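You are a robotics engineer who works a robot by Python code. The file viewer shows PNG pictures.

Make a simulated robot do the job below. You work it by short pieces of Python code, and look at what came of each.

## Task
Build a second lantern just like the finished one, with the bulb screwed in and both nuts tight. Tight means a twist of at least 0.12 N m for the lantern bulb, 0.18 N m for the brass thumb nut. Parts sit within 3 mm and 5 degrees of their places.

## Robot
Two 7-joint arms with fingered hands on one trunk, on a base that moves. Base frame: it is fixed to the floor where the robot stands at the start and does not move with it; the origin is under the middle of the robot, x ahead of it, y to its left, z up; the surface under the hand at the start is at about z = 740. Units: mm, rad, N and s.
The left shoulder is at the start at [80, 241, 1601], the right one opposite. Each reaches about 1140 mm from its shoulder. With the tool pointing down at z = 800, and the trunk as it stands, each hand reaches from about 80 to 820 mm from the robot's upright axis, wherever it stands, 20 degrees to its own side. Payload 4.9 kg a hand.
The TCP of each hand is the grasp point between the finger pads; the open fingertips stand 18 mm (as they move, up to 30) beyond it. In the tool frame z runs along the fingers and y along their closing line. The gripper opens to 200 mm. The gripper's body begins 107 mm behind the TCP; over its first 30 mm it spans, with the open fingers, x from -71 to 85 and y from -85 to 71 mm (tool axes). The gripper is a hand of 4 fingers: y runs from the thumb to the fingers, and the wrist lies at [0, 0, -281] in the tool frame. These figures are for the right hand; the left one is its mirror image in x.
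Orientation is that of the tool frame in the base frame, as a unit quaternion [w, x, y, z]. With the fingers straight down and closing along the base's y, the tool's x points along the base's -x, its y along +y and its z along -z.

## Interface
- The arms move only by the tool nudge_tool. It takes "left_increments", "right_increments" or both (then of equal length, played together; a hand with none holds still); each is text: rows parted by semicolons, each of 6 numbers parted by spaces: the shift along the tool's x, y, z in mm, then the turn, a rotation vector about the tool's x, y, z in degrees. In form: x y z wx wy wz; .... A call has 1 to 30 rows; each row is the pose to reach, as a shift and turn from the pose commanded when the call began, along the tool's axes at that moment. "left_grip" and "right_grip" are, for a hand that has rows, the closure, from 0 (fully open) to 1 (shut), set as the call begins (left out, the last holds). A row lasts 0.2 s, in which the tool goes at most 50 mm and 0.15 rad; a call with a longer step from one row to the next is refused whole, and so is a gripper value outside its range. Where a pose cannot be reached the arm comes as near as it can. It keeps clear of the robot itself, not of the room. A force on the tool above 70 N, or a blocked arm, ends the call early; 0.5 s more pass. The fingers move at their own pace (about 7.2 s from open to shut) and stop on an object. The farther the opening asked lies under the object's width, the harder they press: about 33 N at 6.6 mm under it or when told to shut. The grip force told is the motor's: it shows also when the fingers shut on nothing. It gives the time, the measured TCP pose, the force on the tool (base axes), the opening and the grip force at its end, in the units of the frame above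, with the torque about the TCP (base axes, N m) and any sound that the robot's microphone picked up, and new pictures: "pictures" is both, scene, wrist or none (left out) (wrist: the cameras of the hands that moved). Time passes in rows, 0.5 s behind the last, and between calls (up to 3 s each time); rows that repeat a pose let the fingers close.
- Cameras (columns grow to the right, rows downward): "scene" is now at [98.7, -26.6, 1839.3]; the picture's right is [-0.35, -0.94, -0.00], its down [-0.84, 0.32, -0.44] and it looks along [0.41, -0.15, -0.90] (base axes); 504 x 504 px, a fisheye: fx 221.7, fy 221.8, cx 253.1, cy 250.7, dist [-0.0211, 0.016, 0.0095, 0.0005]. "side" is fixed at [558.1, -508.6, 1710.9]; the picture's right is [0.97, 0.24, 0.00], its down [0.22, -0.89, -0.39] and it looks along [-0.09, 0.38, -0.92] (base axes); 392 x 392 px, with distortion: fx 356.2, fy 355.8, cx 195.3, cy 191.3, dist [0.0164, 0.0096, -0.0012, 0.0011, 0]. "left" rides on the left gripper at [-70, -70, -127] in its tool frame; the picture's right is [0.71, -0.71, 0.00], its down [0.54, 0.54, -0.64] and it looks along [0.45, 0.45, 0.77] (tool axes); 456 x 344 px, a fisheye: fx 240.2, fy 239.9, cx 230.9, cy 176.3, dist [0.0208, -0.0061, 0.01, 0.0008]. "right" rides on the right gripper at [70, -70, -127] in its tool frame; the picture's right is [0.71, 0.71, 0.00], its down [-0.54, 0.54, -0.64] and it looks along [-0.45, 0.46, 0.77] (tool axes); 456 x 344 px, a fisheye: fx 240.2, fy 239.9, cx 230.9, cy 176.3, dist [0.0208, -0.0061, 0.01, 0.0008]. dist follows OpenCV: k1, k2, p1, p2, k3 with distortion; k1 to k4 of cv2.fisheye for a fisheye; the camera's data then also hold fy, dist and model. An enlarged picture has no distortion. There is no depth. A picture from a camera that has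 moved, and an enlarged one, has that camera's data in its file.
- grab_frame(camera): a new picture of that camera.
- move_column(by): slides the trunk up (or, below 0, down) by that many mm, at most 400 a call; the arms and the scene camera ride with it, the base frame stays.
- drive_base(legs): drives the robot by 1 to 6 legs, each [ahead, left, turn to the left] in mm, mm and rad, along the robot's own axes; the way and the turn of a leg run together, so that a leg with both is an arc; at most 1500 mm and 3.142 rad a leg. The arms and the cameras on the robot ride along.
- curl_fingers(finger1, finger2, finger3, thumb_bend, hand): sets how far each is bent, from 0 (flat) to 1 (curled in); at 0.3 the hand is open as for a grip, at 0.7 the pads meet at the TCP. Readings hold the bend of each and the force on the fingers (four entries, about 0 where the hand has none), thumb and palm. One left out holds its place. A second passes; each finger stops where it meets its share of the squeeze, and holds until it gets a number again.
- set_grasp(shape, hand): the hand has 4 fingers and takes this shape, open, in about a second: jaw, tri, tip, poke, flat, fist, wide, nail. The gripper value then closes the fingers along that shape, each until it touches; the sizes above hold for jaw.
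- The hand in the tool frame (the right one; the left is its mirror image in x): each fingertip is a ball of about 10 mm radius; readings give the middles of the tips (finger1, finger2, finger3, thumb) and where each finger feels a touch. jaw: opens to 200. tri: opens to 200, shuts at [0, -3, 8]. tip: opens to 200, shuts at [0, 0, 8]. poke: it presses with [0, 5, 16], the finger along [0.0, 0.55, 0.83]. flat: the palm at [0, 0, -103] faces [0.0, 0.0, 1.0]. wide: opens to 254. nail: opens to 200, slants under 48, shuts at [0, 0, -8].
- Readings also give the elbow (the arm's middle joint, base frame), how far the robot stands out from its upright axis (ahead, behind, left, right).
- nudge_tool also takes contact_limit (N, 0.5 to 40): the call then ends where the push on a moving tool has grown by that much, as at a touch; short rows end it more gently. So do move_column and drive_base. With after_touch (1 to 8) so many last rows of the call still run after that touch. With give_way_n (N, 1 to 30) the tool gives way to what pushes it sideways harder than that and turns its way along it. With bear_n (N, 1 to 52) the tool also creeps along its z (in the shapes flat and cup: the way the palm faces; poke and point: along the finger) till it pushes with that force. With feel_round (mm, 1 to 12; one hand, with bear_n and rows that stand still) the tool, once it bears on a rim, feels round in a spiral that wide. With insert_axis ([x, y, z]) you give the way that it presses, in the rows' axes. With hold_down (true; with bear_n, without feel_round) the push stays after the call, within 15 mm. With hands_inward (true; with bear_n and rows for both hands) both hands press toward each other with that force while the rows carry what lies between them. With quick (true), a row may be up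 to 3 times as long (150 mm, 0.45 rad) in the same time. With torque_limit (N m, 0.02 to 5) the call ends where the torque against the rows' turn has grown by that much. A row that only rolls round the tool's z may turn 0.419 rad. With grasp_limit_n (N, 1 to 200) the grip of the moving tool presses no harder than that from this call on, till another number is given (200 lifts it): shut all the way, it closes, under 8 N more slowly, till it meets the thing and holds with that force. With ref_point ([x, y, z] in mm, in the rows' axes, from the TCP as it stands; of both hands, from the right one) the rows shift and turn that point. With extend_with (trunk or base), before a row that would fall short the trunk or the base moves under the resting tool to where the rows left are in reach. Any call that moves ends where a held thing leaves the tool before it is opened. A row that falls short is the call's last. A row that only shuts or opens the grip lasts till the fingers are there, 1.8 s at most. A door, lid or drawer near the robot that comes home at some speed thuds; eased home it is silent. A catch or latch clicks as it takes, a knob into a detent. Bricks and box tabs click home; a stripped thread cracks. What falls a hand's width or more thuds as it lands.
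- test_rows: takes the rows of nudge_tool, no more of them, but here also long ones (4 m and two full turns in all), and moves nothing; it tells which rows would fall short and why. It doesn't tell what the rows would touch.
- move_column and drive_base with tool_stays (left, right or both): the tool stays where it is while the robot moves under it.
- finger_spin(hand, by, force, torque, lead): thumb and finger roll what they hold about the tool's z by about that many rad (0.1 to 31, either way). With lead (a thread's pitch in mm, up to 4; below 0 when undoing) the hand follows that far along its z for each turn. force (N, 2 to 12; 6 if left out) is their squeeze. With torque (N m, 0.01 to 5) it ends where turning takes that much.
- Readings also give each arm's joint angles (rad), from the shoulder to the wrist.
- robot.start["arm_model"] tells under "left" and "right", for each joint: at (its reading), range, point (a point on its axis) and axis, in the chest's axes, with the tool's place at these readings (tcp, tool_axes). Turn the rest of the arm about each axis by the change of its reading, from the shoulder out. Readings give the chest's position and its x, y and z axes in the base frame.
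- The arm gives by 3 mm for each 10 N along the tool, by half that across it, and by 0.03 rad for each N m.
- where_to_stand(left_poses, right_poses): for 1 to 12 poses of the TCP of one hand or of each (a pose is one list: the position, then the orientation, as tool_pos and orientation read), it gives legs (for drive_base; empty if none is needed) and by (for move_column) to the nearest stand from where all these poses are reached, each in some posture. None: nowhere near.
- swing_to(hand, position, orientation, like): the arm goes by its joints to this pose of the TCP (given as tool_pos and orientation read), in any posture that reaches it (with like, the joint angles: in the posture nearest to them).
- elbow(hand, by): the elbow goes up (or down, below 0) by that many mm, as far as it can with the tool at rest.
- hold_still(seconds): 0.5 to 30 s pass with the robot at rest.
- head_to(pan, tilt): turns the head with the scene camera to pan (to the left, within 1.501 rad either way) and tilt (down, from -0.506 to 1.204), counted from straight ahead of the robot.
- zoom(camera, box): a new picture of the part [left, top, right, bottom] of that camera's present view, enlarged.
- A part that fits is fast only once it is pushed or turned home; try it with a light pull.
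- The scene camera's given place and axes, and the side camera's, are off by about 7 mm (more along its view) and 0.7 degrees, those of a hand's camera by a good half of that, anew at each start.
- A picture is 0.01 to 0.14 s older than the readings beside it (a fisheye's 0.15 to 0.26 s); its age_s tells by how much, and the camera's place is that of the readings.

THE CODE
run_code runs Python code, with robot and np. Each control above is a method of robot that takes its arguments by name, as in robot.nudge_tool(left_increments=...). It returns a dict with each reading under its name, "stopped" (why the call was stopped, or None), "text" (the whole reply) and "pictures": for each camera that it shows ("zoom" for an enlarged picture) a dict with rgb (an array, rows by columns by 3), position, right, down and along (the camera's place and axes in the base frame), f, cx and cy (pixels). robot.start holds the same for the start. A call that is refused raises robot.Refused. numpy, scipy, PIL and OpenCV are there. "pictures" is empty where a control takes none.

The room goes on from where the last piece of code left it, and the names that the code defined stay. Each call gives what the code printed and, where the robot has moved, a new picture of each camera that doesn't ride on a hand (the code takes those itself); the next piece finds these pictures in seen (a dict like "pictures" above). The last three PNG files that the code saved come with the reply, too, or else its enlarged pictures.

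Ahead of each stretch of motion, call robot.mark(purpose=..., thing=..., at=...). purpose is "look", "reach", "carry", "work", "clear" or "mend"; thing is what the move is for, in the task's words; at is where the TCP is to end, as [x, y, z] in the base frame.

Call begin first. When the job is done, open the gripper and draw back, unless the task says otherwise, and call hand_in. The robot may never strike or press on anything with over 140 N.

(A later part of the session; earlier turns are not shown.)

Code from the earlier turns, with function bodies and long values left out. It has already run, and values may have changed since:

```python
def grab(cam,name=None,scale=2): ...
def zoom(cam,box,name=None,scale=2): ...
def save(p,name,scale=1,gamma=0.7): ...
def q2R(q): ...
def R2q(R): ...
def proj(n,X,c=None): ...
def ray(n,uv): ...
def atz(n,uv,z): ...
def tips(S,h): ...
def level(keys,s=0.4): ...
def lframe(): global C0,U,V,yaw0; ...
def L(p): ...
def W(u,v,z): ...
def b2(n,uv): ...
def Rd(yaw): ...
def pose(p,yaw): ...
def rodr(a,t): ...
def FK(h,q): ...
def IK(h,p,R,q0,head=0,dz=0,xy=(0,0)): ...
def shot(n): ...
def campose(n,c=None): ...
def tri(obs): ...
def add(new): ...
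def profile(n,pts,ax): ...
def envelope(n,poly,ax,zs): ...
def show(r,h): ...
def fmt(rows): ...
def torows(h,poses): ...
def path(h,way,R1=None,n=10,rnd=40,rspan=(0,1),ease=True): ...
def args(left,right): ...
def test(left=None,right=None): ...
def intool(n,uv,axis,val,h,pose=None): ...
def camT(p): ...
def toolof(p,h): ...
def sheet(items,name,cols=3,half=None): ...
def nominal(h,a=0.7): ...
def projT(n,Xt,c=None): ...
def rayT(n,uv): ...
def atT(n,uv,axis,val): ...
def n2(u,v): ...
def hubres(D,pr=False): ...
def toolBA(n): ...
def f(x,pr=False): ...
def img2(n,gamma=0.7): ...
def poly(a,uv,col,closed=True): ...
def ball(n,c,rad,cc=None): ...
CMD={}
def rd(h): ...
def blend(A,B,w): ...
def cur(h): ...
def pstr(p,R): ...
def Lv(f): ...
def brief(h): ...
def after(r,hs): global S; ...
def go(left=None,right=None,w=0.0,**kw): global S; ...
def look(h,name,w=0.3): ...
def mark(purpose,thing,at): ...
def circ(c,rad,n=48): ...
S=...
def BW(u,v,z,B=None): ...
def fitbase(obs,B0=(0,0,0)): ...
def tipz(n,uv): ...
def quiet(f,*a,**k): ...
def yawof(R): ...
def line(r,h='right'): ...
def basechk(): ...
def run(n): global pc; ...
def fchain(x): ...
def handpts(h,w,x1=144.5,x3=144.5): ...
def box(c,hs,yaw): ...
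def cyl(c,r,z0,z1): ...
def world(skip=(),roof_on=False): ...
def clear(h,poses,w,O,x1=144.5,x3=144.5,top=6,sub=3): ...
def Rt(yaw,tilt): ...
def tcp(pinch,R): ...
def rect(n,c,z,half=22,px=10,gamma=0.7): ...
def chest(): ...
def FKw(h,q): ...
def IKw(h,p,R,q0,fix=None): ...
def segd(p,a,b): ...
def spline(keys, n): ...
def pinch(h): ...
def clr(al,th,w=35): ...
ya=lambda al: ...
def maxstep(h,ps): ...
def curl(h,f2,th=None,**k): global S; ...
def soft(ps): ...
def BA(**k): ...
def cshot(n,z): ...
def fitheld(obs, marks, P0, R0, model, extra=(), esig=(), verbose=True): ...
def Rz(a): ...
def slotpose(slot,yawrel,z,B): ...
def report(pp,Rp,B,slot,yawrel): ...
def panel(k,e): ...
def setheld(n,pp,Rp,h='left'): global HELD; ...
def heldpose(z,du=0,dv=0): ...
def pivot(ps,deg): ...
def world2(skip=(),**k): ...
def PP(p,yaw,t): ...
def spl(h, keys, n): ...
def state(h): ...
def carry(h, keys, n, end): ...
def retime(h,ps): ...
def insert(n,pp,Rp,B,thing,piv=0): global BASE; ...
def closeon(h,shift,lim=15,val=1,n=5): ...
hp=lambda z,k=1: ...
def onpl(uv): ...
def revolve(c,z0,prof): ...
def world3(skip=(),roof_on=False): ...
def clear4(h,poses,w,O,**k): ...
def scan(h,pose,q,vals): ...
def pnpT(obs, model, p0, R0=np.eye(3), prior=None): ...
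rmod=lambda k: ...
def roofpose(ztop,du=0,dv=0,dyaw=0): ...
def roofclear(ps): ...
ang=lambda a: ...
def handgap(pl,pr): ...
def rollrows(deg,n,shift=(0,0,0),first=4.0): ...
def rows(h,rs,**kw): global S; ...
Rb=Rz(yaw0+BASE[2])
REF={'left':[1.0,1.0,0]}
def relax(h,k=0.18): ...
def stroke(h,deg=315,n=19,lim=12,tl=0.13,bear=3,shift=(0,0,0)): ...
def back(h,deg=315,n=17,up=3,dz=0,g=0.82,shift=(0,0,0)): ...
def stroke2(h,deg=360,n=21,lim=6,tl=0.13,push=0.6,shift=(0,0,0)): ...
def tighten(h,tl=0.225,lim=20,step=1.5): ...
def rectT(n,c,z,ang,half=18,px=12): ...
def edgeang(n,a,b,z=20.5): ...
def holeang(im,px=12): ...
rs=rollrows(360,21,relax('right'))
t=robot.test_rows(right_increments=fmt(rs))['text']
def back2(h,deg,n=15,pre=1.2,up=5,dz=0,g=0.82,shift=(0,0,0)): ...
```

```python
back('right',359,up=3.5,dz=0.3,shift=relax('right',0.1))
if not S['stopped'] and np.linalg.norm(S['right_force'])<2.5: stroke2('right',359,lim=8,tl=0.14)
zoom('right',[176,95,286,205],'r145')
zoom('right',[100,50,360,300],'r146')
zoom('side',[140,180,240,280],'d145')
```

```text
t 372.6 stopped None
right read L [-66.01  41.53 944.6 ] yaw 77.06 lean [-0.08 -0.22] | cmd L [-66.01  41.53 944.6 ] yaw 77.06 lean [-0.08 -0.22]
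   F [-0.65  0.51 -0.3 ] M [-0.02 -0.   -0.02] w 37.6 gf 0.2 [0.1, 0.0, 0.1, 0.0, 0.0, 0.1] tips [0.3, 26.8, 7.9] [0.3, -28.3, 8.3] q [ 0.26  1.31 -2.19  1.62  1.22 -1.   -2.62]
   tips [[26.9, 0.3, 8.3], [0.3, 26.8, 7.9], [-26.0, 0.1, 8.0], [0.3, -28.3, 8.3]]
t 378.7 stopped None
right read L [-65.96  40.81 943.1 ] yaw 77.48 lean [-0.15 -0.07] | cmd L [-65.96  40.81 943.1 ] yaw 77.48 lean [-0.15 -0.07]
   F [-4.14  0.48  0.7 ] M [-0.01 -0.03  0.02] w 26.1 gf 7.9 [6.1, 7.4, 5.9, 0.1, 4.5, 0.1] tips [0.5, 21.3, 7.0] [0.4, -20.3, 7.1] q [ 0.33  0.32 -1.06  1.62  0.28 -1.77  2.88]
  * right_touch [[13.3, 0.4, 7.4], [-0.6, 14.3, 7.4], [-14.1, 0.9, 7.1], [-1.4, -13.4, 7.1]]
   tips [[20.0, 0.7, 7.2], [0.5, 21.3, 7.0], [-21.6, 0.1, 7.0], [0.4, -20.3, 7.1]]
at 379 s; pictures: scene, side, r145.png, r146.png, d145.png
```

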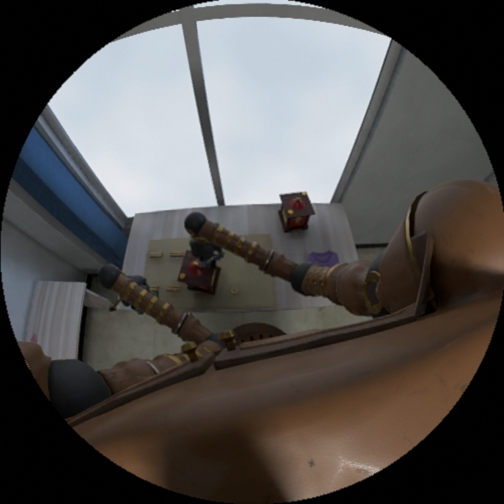

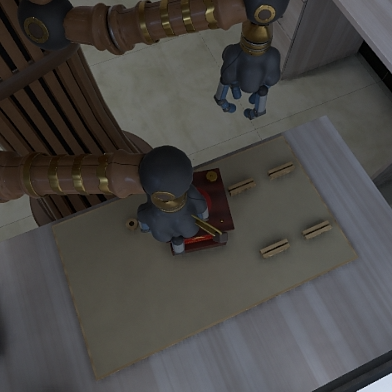

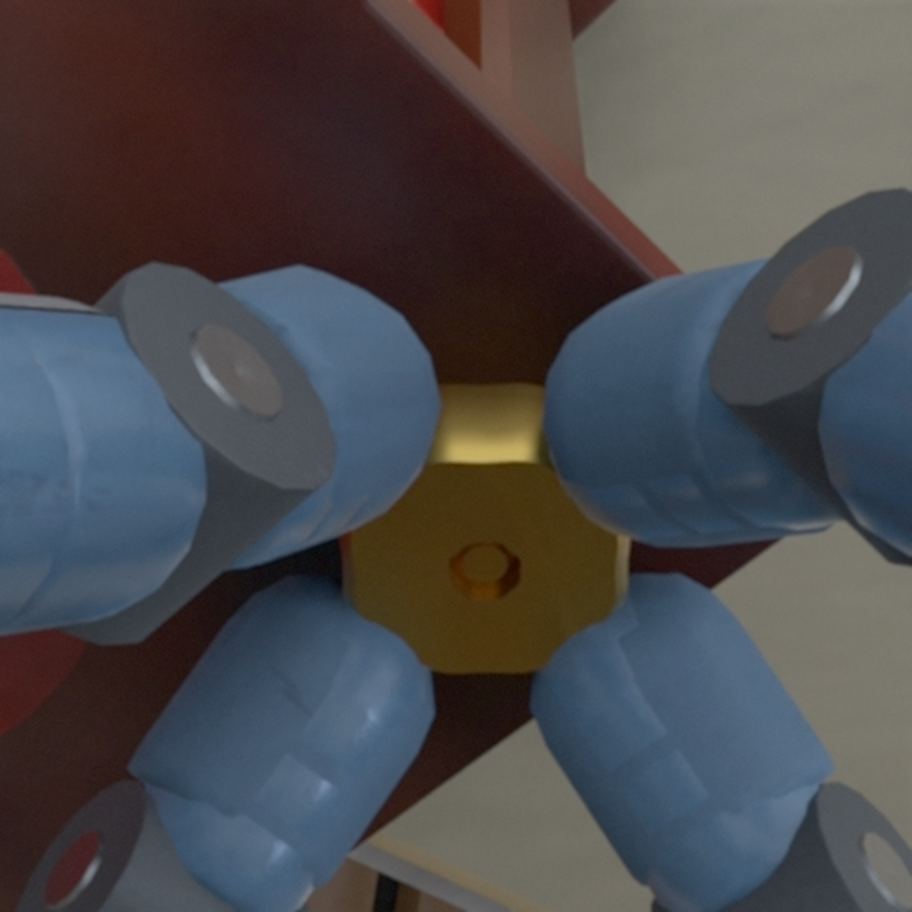

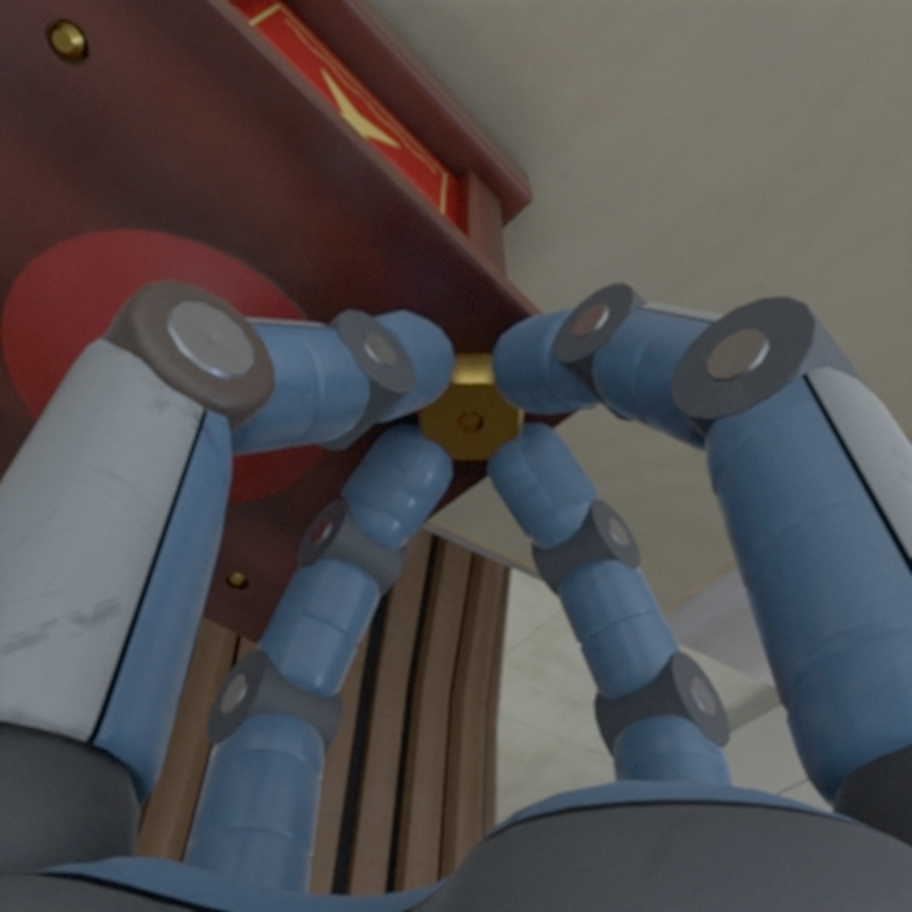

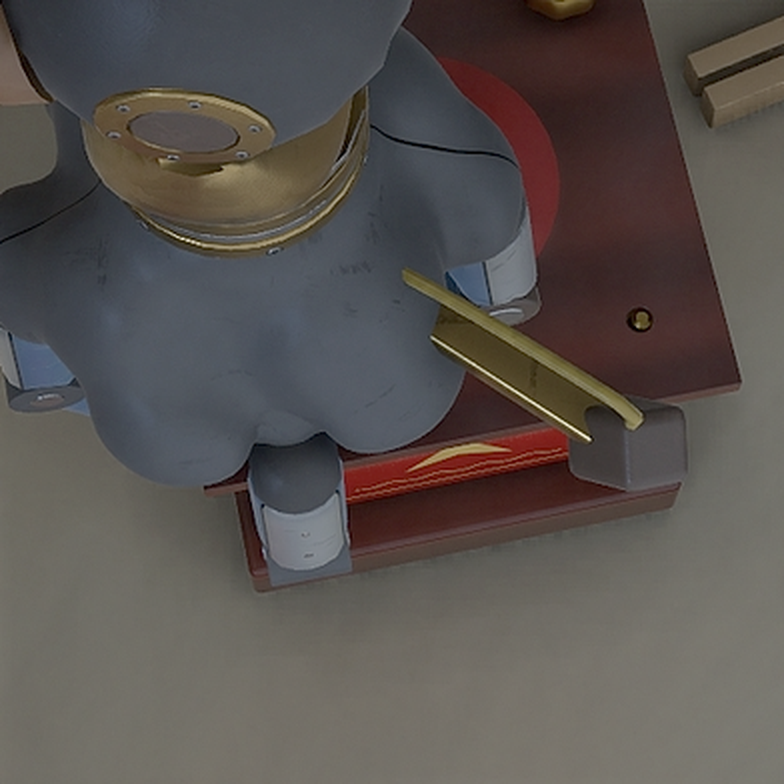

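```python
p,R=cur('right')
obs=[('r146','pFL',(66,40)),('r146','pNR',(236,579))]
pq,Rq=pnpT(obs,rmod,R.T@(BW(0,0,921)-p),R.T@Rb,prior=[0.002,0.002,0.05]); sb=pq+Rq@rmod('bFR'); print('stud foot',sb)
dz=float(np.clip(sb[2]+0.4-20.3,-0.5,1.2)); print(dz)
back('right',225,n=11,up=3,dz=dz,shift=relax('right',0.1))
print(S['right_touch'] if 'right_touch' in S else None)
if not S['stopped'] and np.linalg.norm(S['right_force'])<2.5:
    rs=[np.zeros(6)]*3+[np.r_[0,0,0,0,0,a] for a in np.cumsum([4,9,12,12,10,8]+[6]*21)]
    rows('right',rs,ref_point=REF['right'],torque_limit=0.14,grasp_limit_n=18,right_grip=0.97)
zoom('right',[176,95,286,205],'r147')
zoom('side',[140,180,240,280],'d147')
```

```text
res [-0.   0.   0.  -0.  -0.  -0.   0.4] 
 p [-54.72 -53.32  18.95] rot deg [-0.   -0.    1.01]
stud foot [ 0.28  1.68 19.07]
-0.5
t 382.6 stopped None
right read L [-67.44  40.44 944.2 ] yaw -56.88 lean [0.08 0.08] | cmd L [-67.44  40.44 944.2 ] yaw -56.88 lean [0.08 0.08]
   F [ 0.01 -1.    0.1 ] M [-0.05 -0.02 -0.03] w 36.7 gf 0.1 [0.0, 0.0, 0.0, 0.0, 0.0, 0.0] tips [0.2, 27.2, 7.9] [-0.1, -28.9, 7.2] q [ 0.43  0.99 -1.89  1.62  0.95 -1.33 -0.47]
   tips [[27.8, 0.1, 7.6], [0.2, 27.2, 7.9], [-28.5, 0.0, 8.3], [-0.1, -28.9, 7.2]]
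None
t 388.4 stopped stopped in row 22 (right hand): the torque grew by the amount asked; the commanded pose is now the measured one
right read L [-66.73  41.48 941.6 ] yaw -181.43 lean [ 0.04 -0.11] | cmd L [-66.73  41.48 941.6 ] yaw -181.43 lean [ 0.04 -0.11]
   F [-0.11 -0.84 -0.8 ] M [ 0.06 -0.05  0.12] w 25.9 gf 18.2 [13.2, 14.2, 13.9, 0.0, 14.8, 0.0] tips [0.6, 17.9, 6.8] [0.2, -18.5, 6.1] q [ 0.5   0.56 -1.5   1.62  0.56 -1.65  1.36]
  * right_touch [[12.2, -0.8, 6.2], [-0.1, 12.4, 6.0], [-11.6, 0.4, 6.2], [0.2, -12.9, 6.5]]
  * stopped in row 22 (right hand) the torque grew by the amount asked; the commanded pose is now the measured one
   tips [[18.4, -0.2, 5.9], [0.6, 17.9, 6.8], [-18.9, -0.5, 5.4], [0.2, -18.5, 6.1]]
at 388 s; pictures: scene, side, r147.png, d147.png
```

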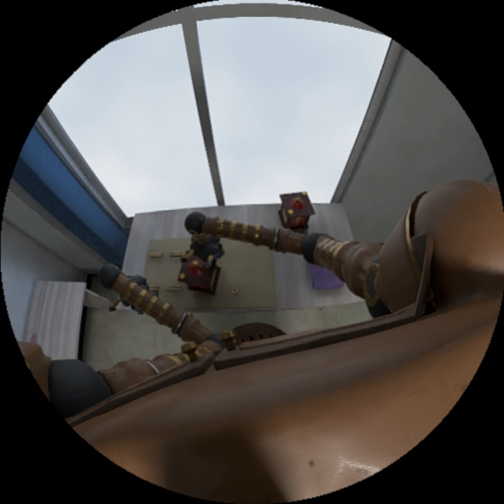

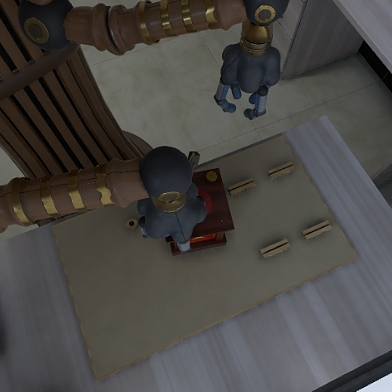

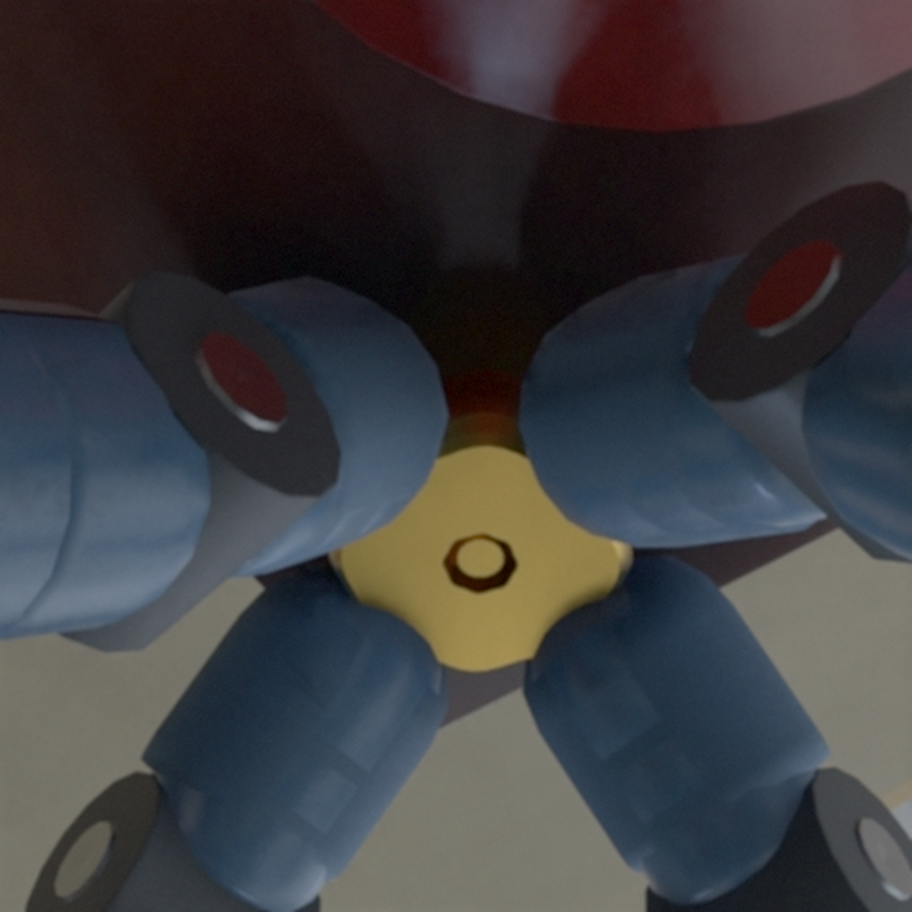

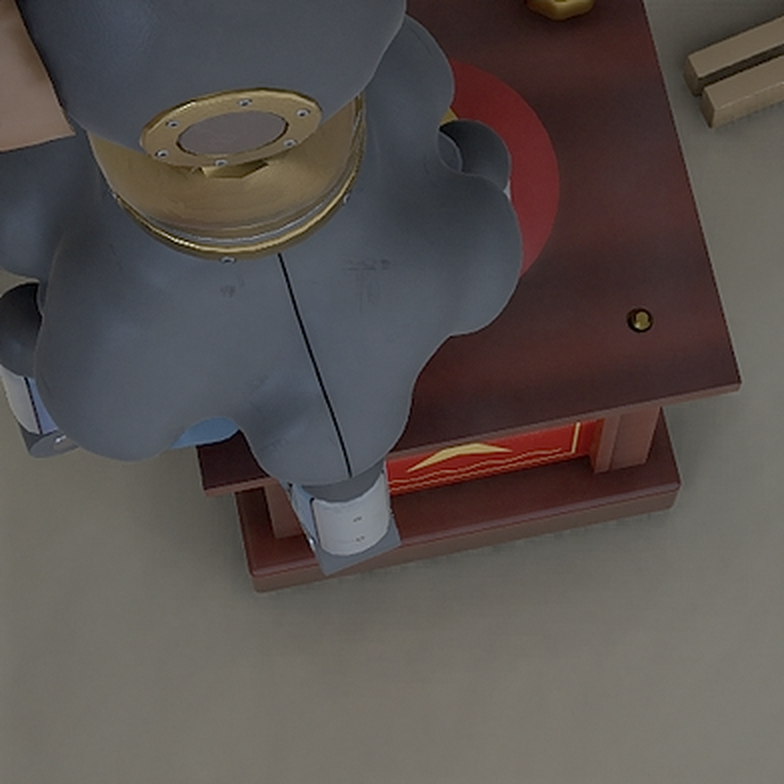

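```python
rs=[np.r_[0,0,0.3,0,0,1.5*(i+1)] for i in range(24)]
rows('right',rs,ref_point=REF['right'],torque_limit=0.115,grasp_limit_n=24,right_grip=1)
zoom('right',[176,95,286,205],'r148')
zoom('side',[140,180,240,280],'d148')
```

```text
t 392.8 stopped stopped in row 11 (right hand): the torque grew by the amount asked; the commanded pose is now the measured one
right read L [-66.53  41.39 941.4 ] yaw -196.00 lean [-0.15  0.05] | cmd L [-66.53  41.39 941.4 ] yaw -196.00 lean [-0.15  0.05]
   F [-1.19 -0.91 -0.1 ] M [-0.02 -0.    0.23] w 26.0 gf 24.2 [18.2, 18.9, 19.8, 0.0, 20.1, 0.0] tips [-1.0, 18.0, 5.6] [0.2, -18.5, 6.1] q [ 0.49  0.52 -1.44  1.62  0.51 -1.68  1.58]
  * right_touch [[12.4, -0.2, 5.7], [0.4, 11.7, 6.4], [-12.1, 0.5, 5.4], [0.6, -12.5, 6.6]]
  * stopped in row 11 (right hand) the torque grew by the amount asked; the commanded pose is now the measured one
   tips [[17.6, -0.2, 6.8], [-1.0, 18.0, 5.6], [-18.9, -0.5, 5.4], [0.2, -18.5, 6.1]]
at 393 s; pictures: scene, side, r148.png, d148.png
```

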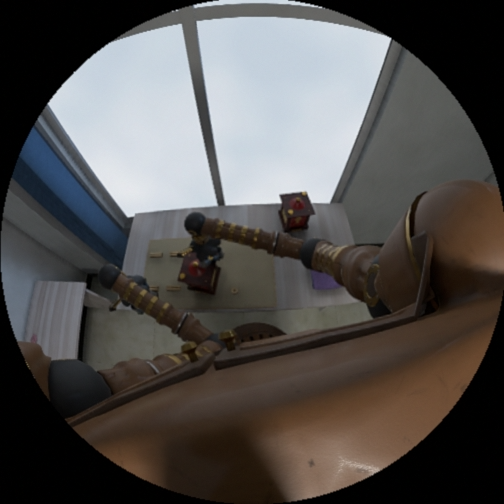

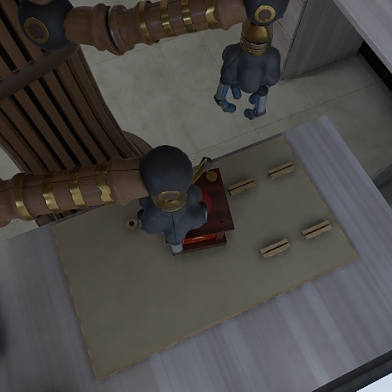

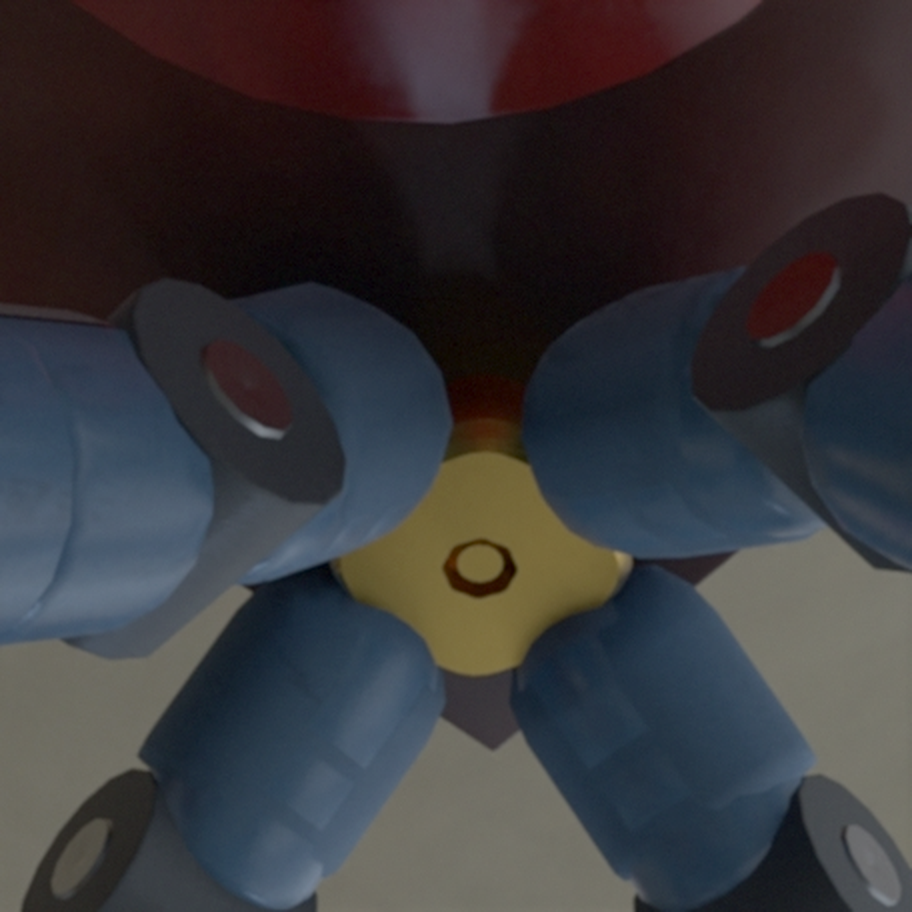

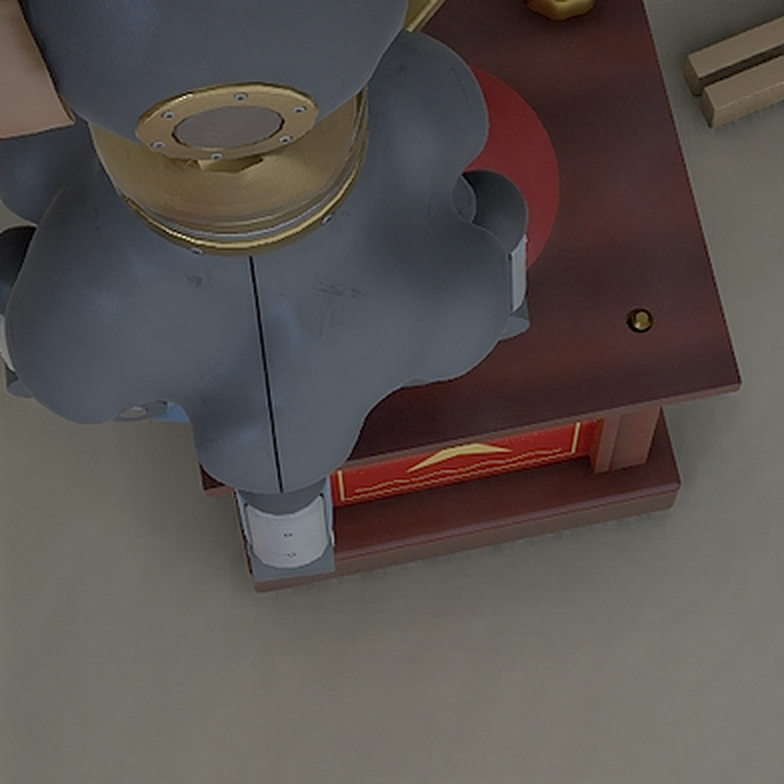

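```python
rs=[np.r_[0,0,0,0,0,a] for a in (1.5,3,4.3,5.2)]
rows('right',rs,ref_point=REF['right'],torque_limit=0.1)
zoom('right',[176,95,286,205],'r149')
zoom('side',[150,140,250,240],'d149')
zoom('left',[150,130,310,290],'l149')
```

```text
t 393.7 stopped None
right read L [-66.51  41.53 941.5 ] yaw -200.88 lean [-0.37  0.19] | cmd L [-66.51  41.53 941.5 ] yaw -200.88 lean [-0.37  0.19]
   F [-3.3  -2.27 -0.2 ] M [ 0.03 -0.06  0.27] w 26.0 gf 24.1 [17.7, 18.9, 20.2, 0.0, 21.0, 0.0] tips [-1.0, 18.0, 5.6] [0.2, -18.5, 6.1] q [ 0.48  0.5  -1.41  1.62  0.49 -1.69  1.65]
  * right_touch [[12.8, 0.2, 5.5], [0.4, 12.3, 5.5], [-13.0, -0.5, 6.4], [-0.6, -11.8, 6.0]]
   tips [[17.6, -0.2, 6.8], [-1.0, 18.0, 5.6], [-18.9, -0.5, 5.4], [0.2, -18.5, 6.1]]
at 394 s; pictures: scene, side, r149.png, d149.png, l149.png
```

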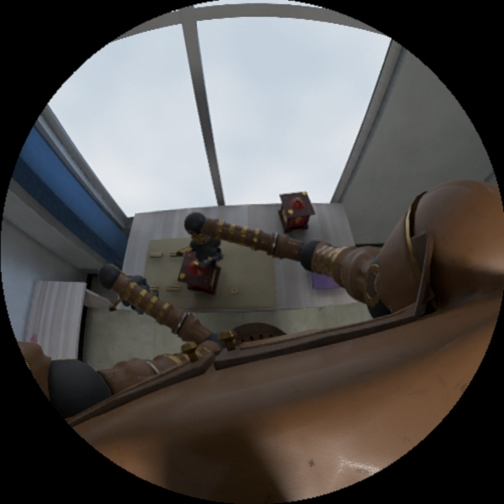

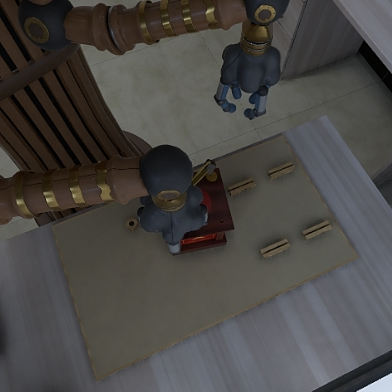

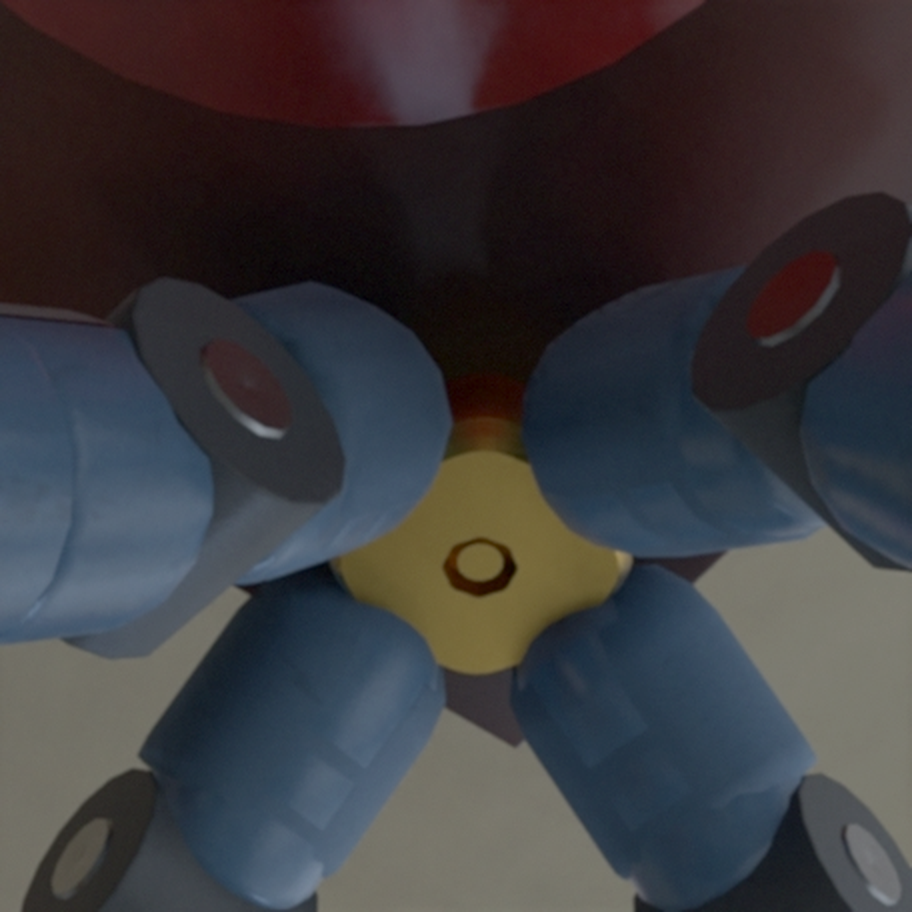

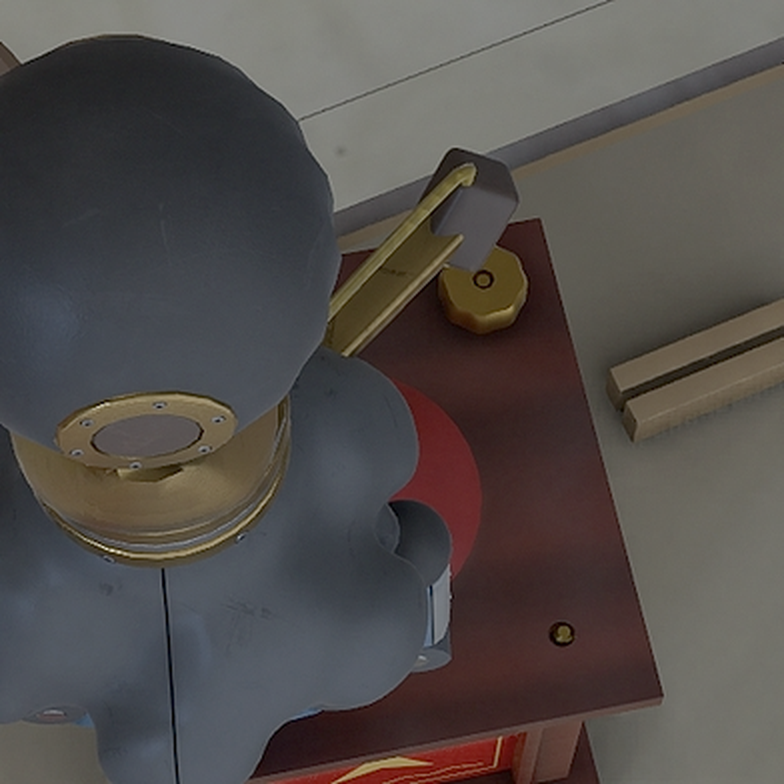

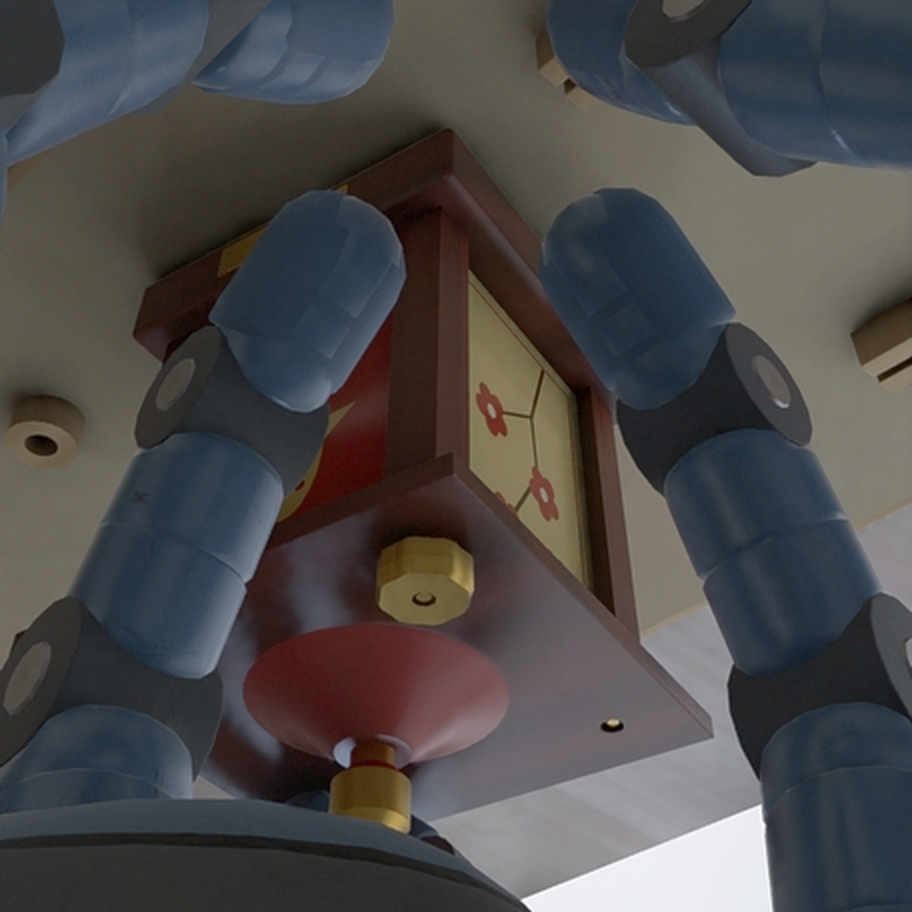

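```python
p,R=cur('right'); sh=R@relax('right',0.12)
pre=[(p+sh+[0,0,d],R) for d in (0.1,0.7,1.8,4)]
CMD['right']=pre[-1]
rest=path('right',[p+[0,0,55],W(-250,0,1030)],R,n=11,rnd=30)
CMD['right']=(p,R); pr=pre+rest
O=world3(('nut1','nut2','studFR'),True)
print([clear4('right',pr[i:i+2],min(25+5.6*(i+1),70),O,top=1) for i in range(2,9)])
t=robot.test_rows(**args(None,pr))['text']; print(t)
if t.startswith('every row'):
    mark('clear','brass thumb nut',pr[-1][0])
    go(right=pr,right_grip=0.65)
zoom('side',[140,150,260,270],'d150')
zoom('scene',[160,170,330,320],'s150')
zoom('left',[150,130,310,290],'l150')
```

```text
[[('roof', (4.4, 'th2', 0.0))], [('roof', (6.6, 'th2', 0.0))], [('roof', (17.6, 'th2', 0.0))], [('knob', (29.6, 'th2', 0.0))], [('knob', (42.9, 'th2', 0.0))], [('knob', (61.6, 'f12', 0.0))], [('roof', (68.2, 'f12', 0.0))]]
every row is in reach
right fingertips at the last pose, as now bent (base frame): [[309.0, -366.0, 1024.0], [295.0, -389.0, 1024.0], [273.0, -376.0, 1024.0], [286.0, -353.0, 1024.0]]
t 398.7 stopped None
right read L [-251.8    -2.83 1030.8 ] yaw -201.45 lean [-0.37  0.19] | cmd L [-250.    0. 1030.] yaw -200.88 lean [-0.37  0.19]
   F [-0.68 -0.27  0.2 ] M [-0.02 -0.01  0.  ] w 69.6 gf 0.1 [0.0, 0.0, 0.0, 0.0, 0.0, 0.0] tips [-0.2, 45.1, 7.5] [-0.5, -44.6, 8.0] q [ 1.18  0.7  -1.96  2.17  0.65 -1.81  1.73]
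at 399 s; pictures: scene, side, d150.png, s150.png, l150.png
```

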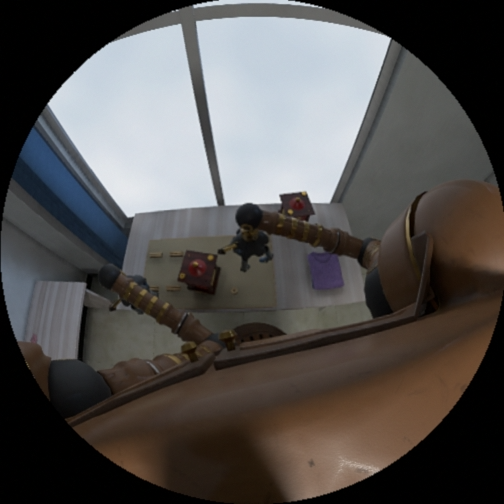

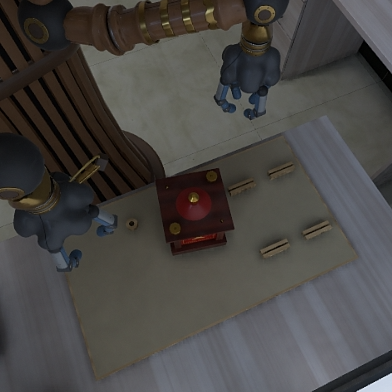

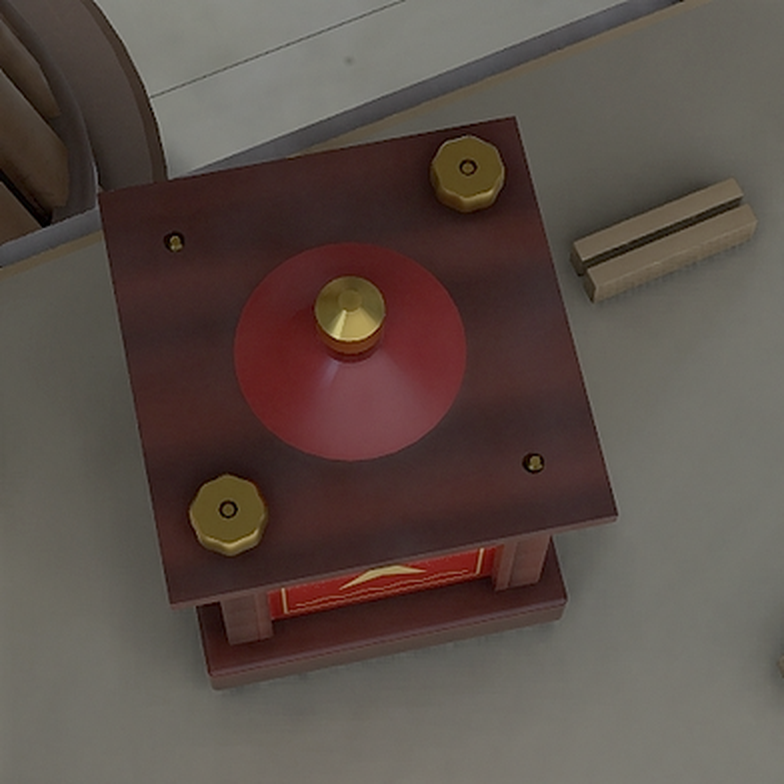

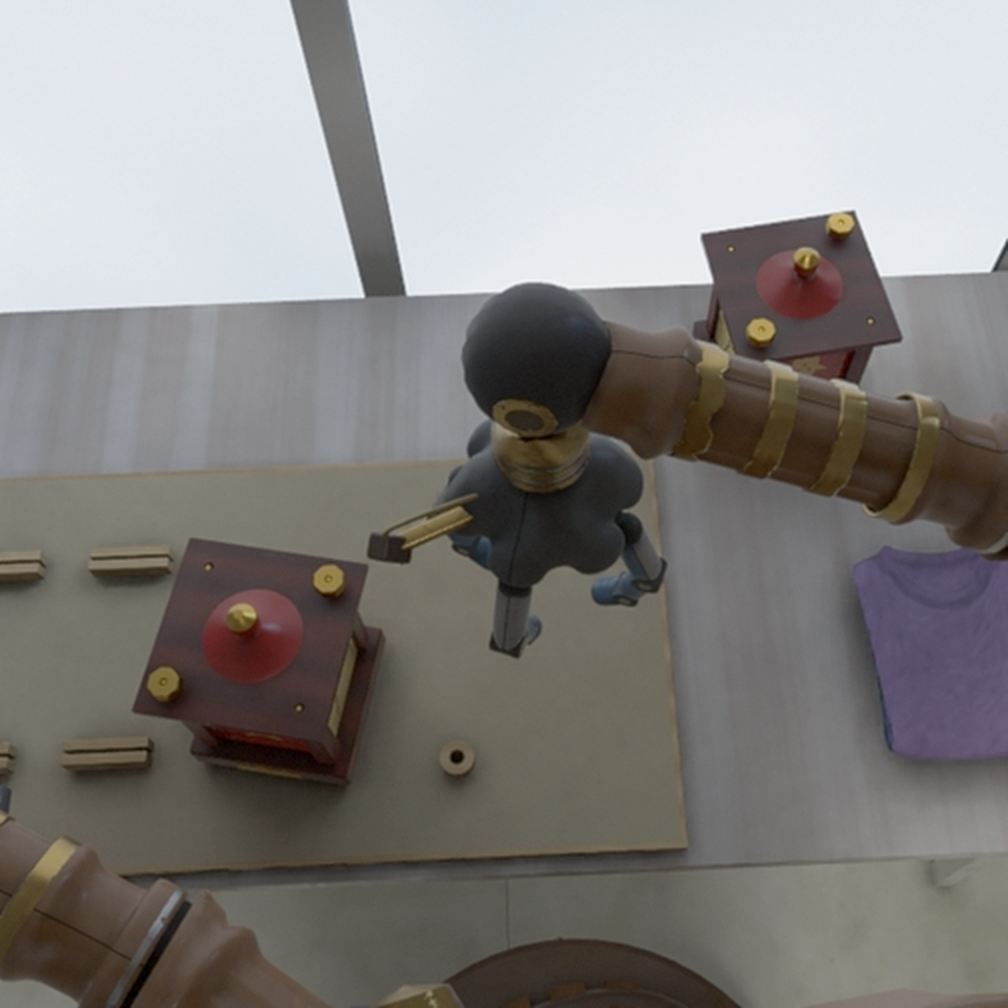

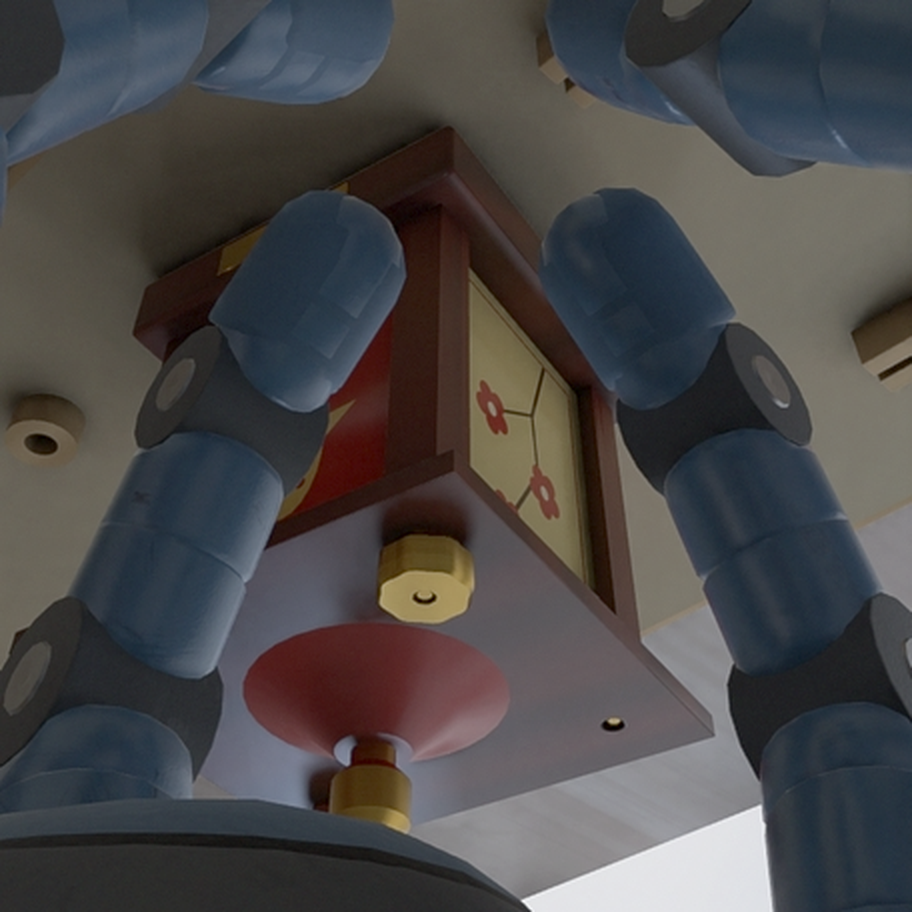

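Request:
hand_in()

```text
Handed in.
```

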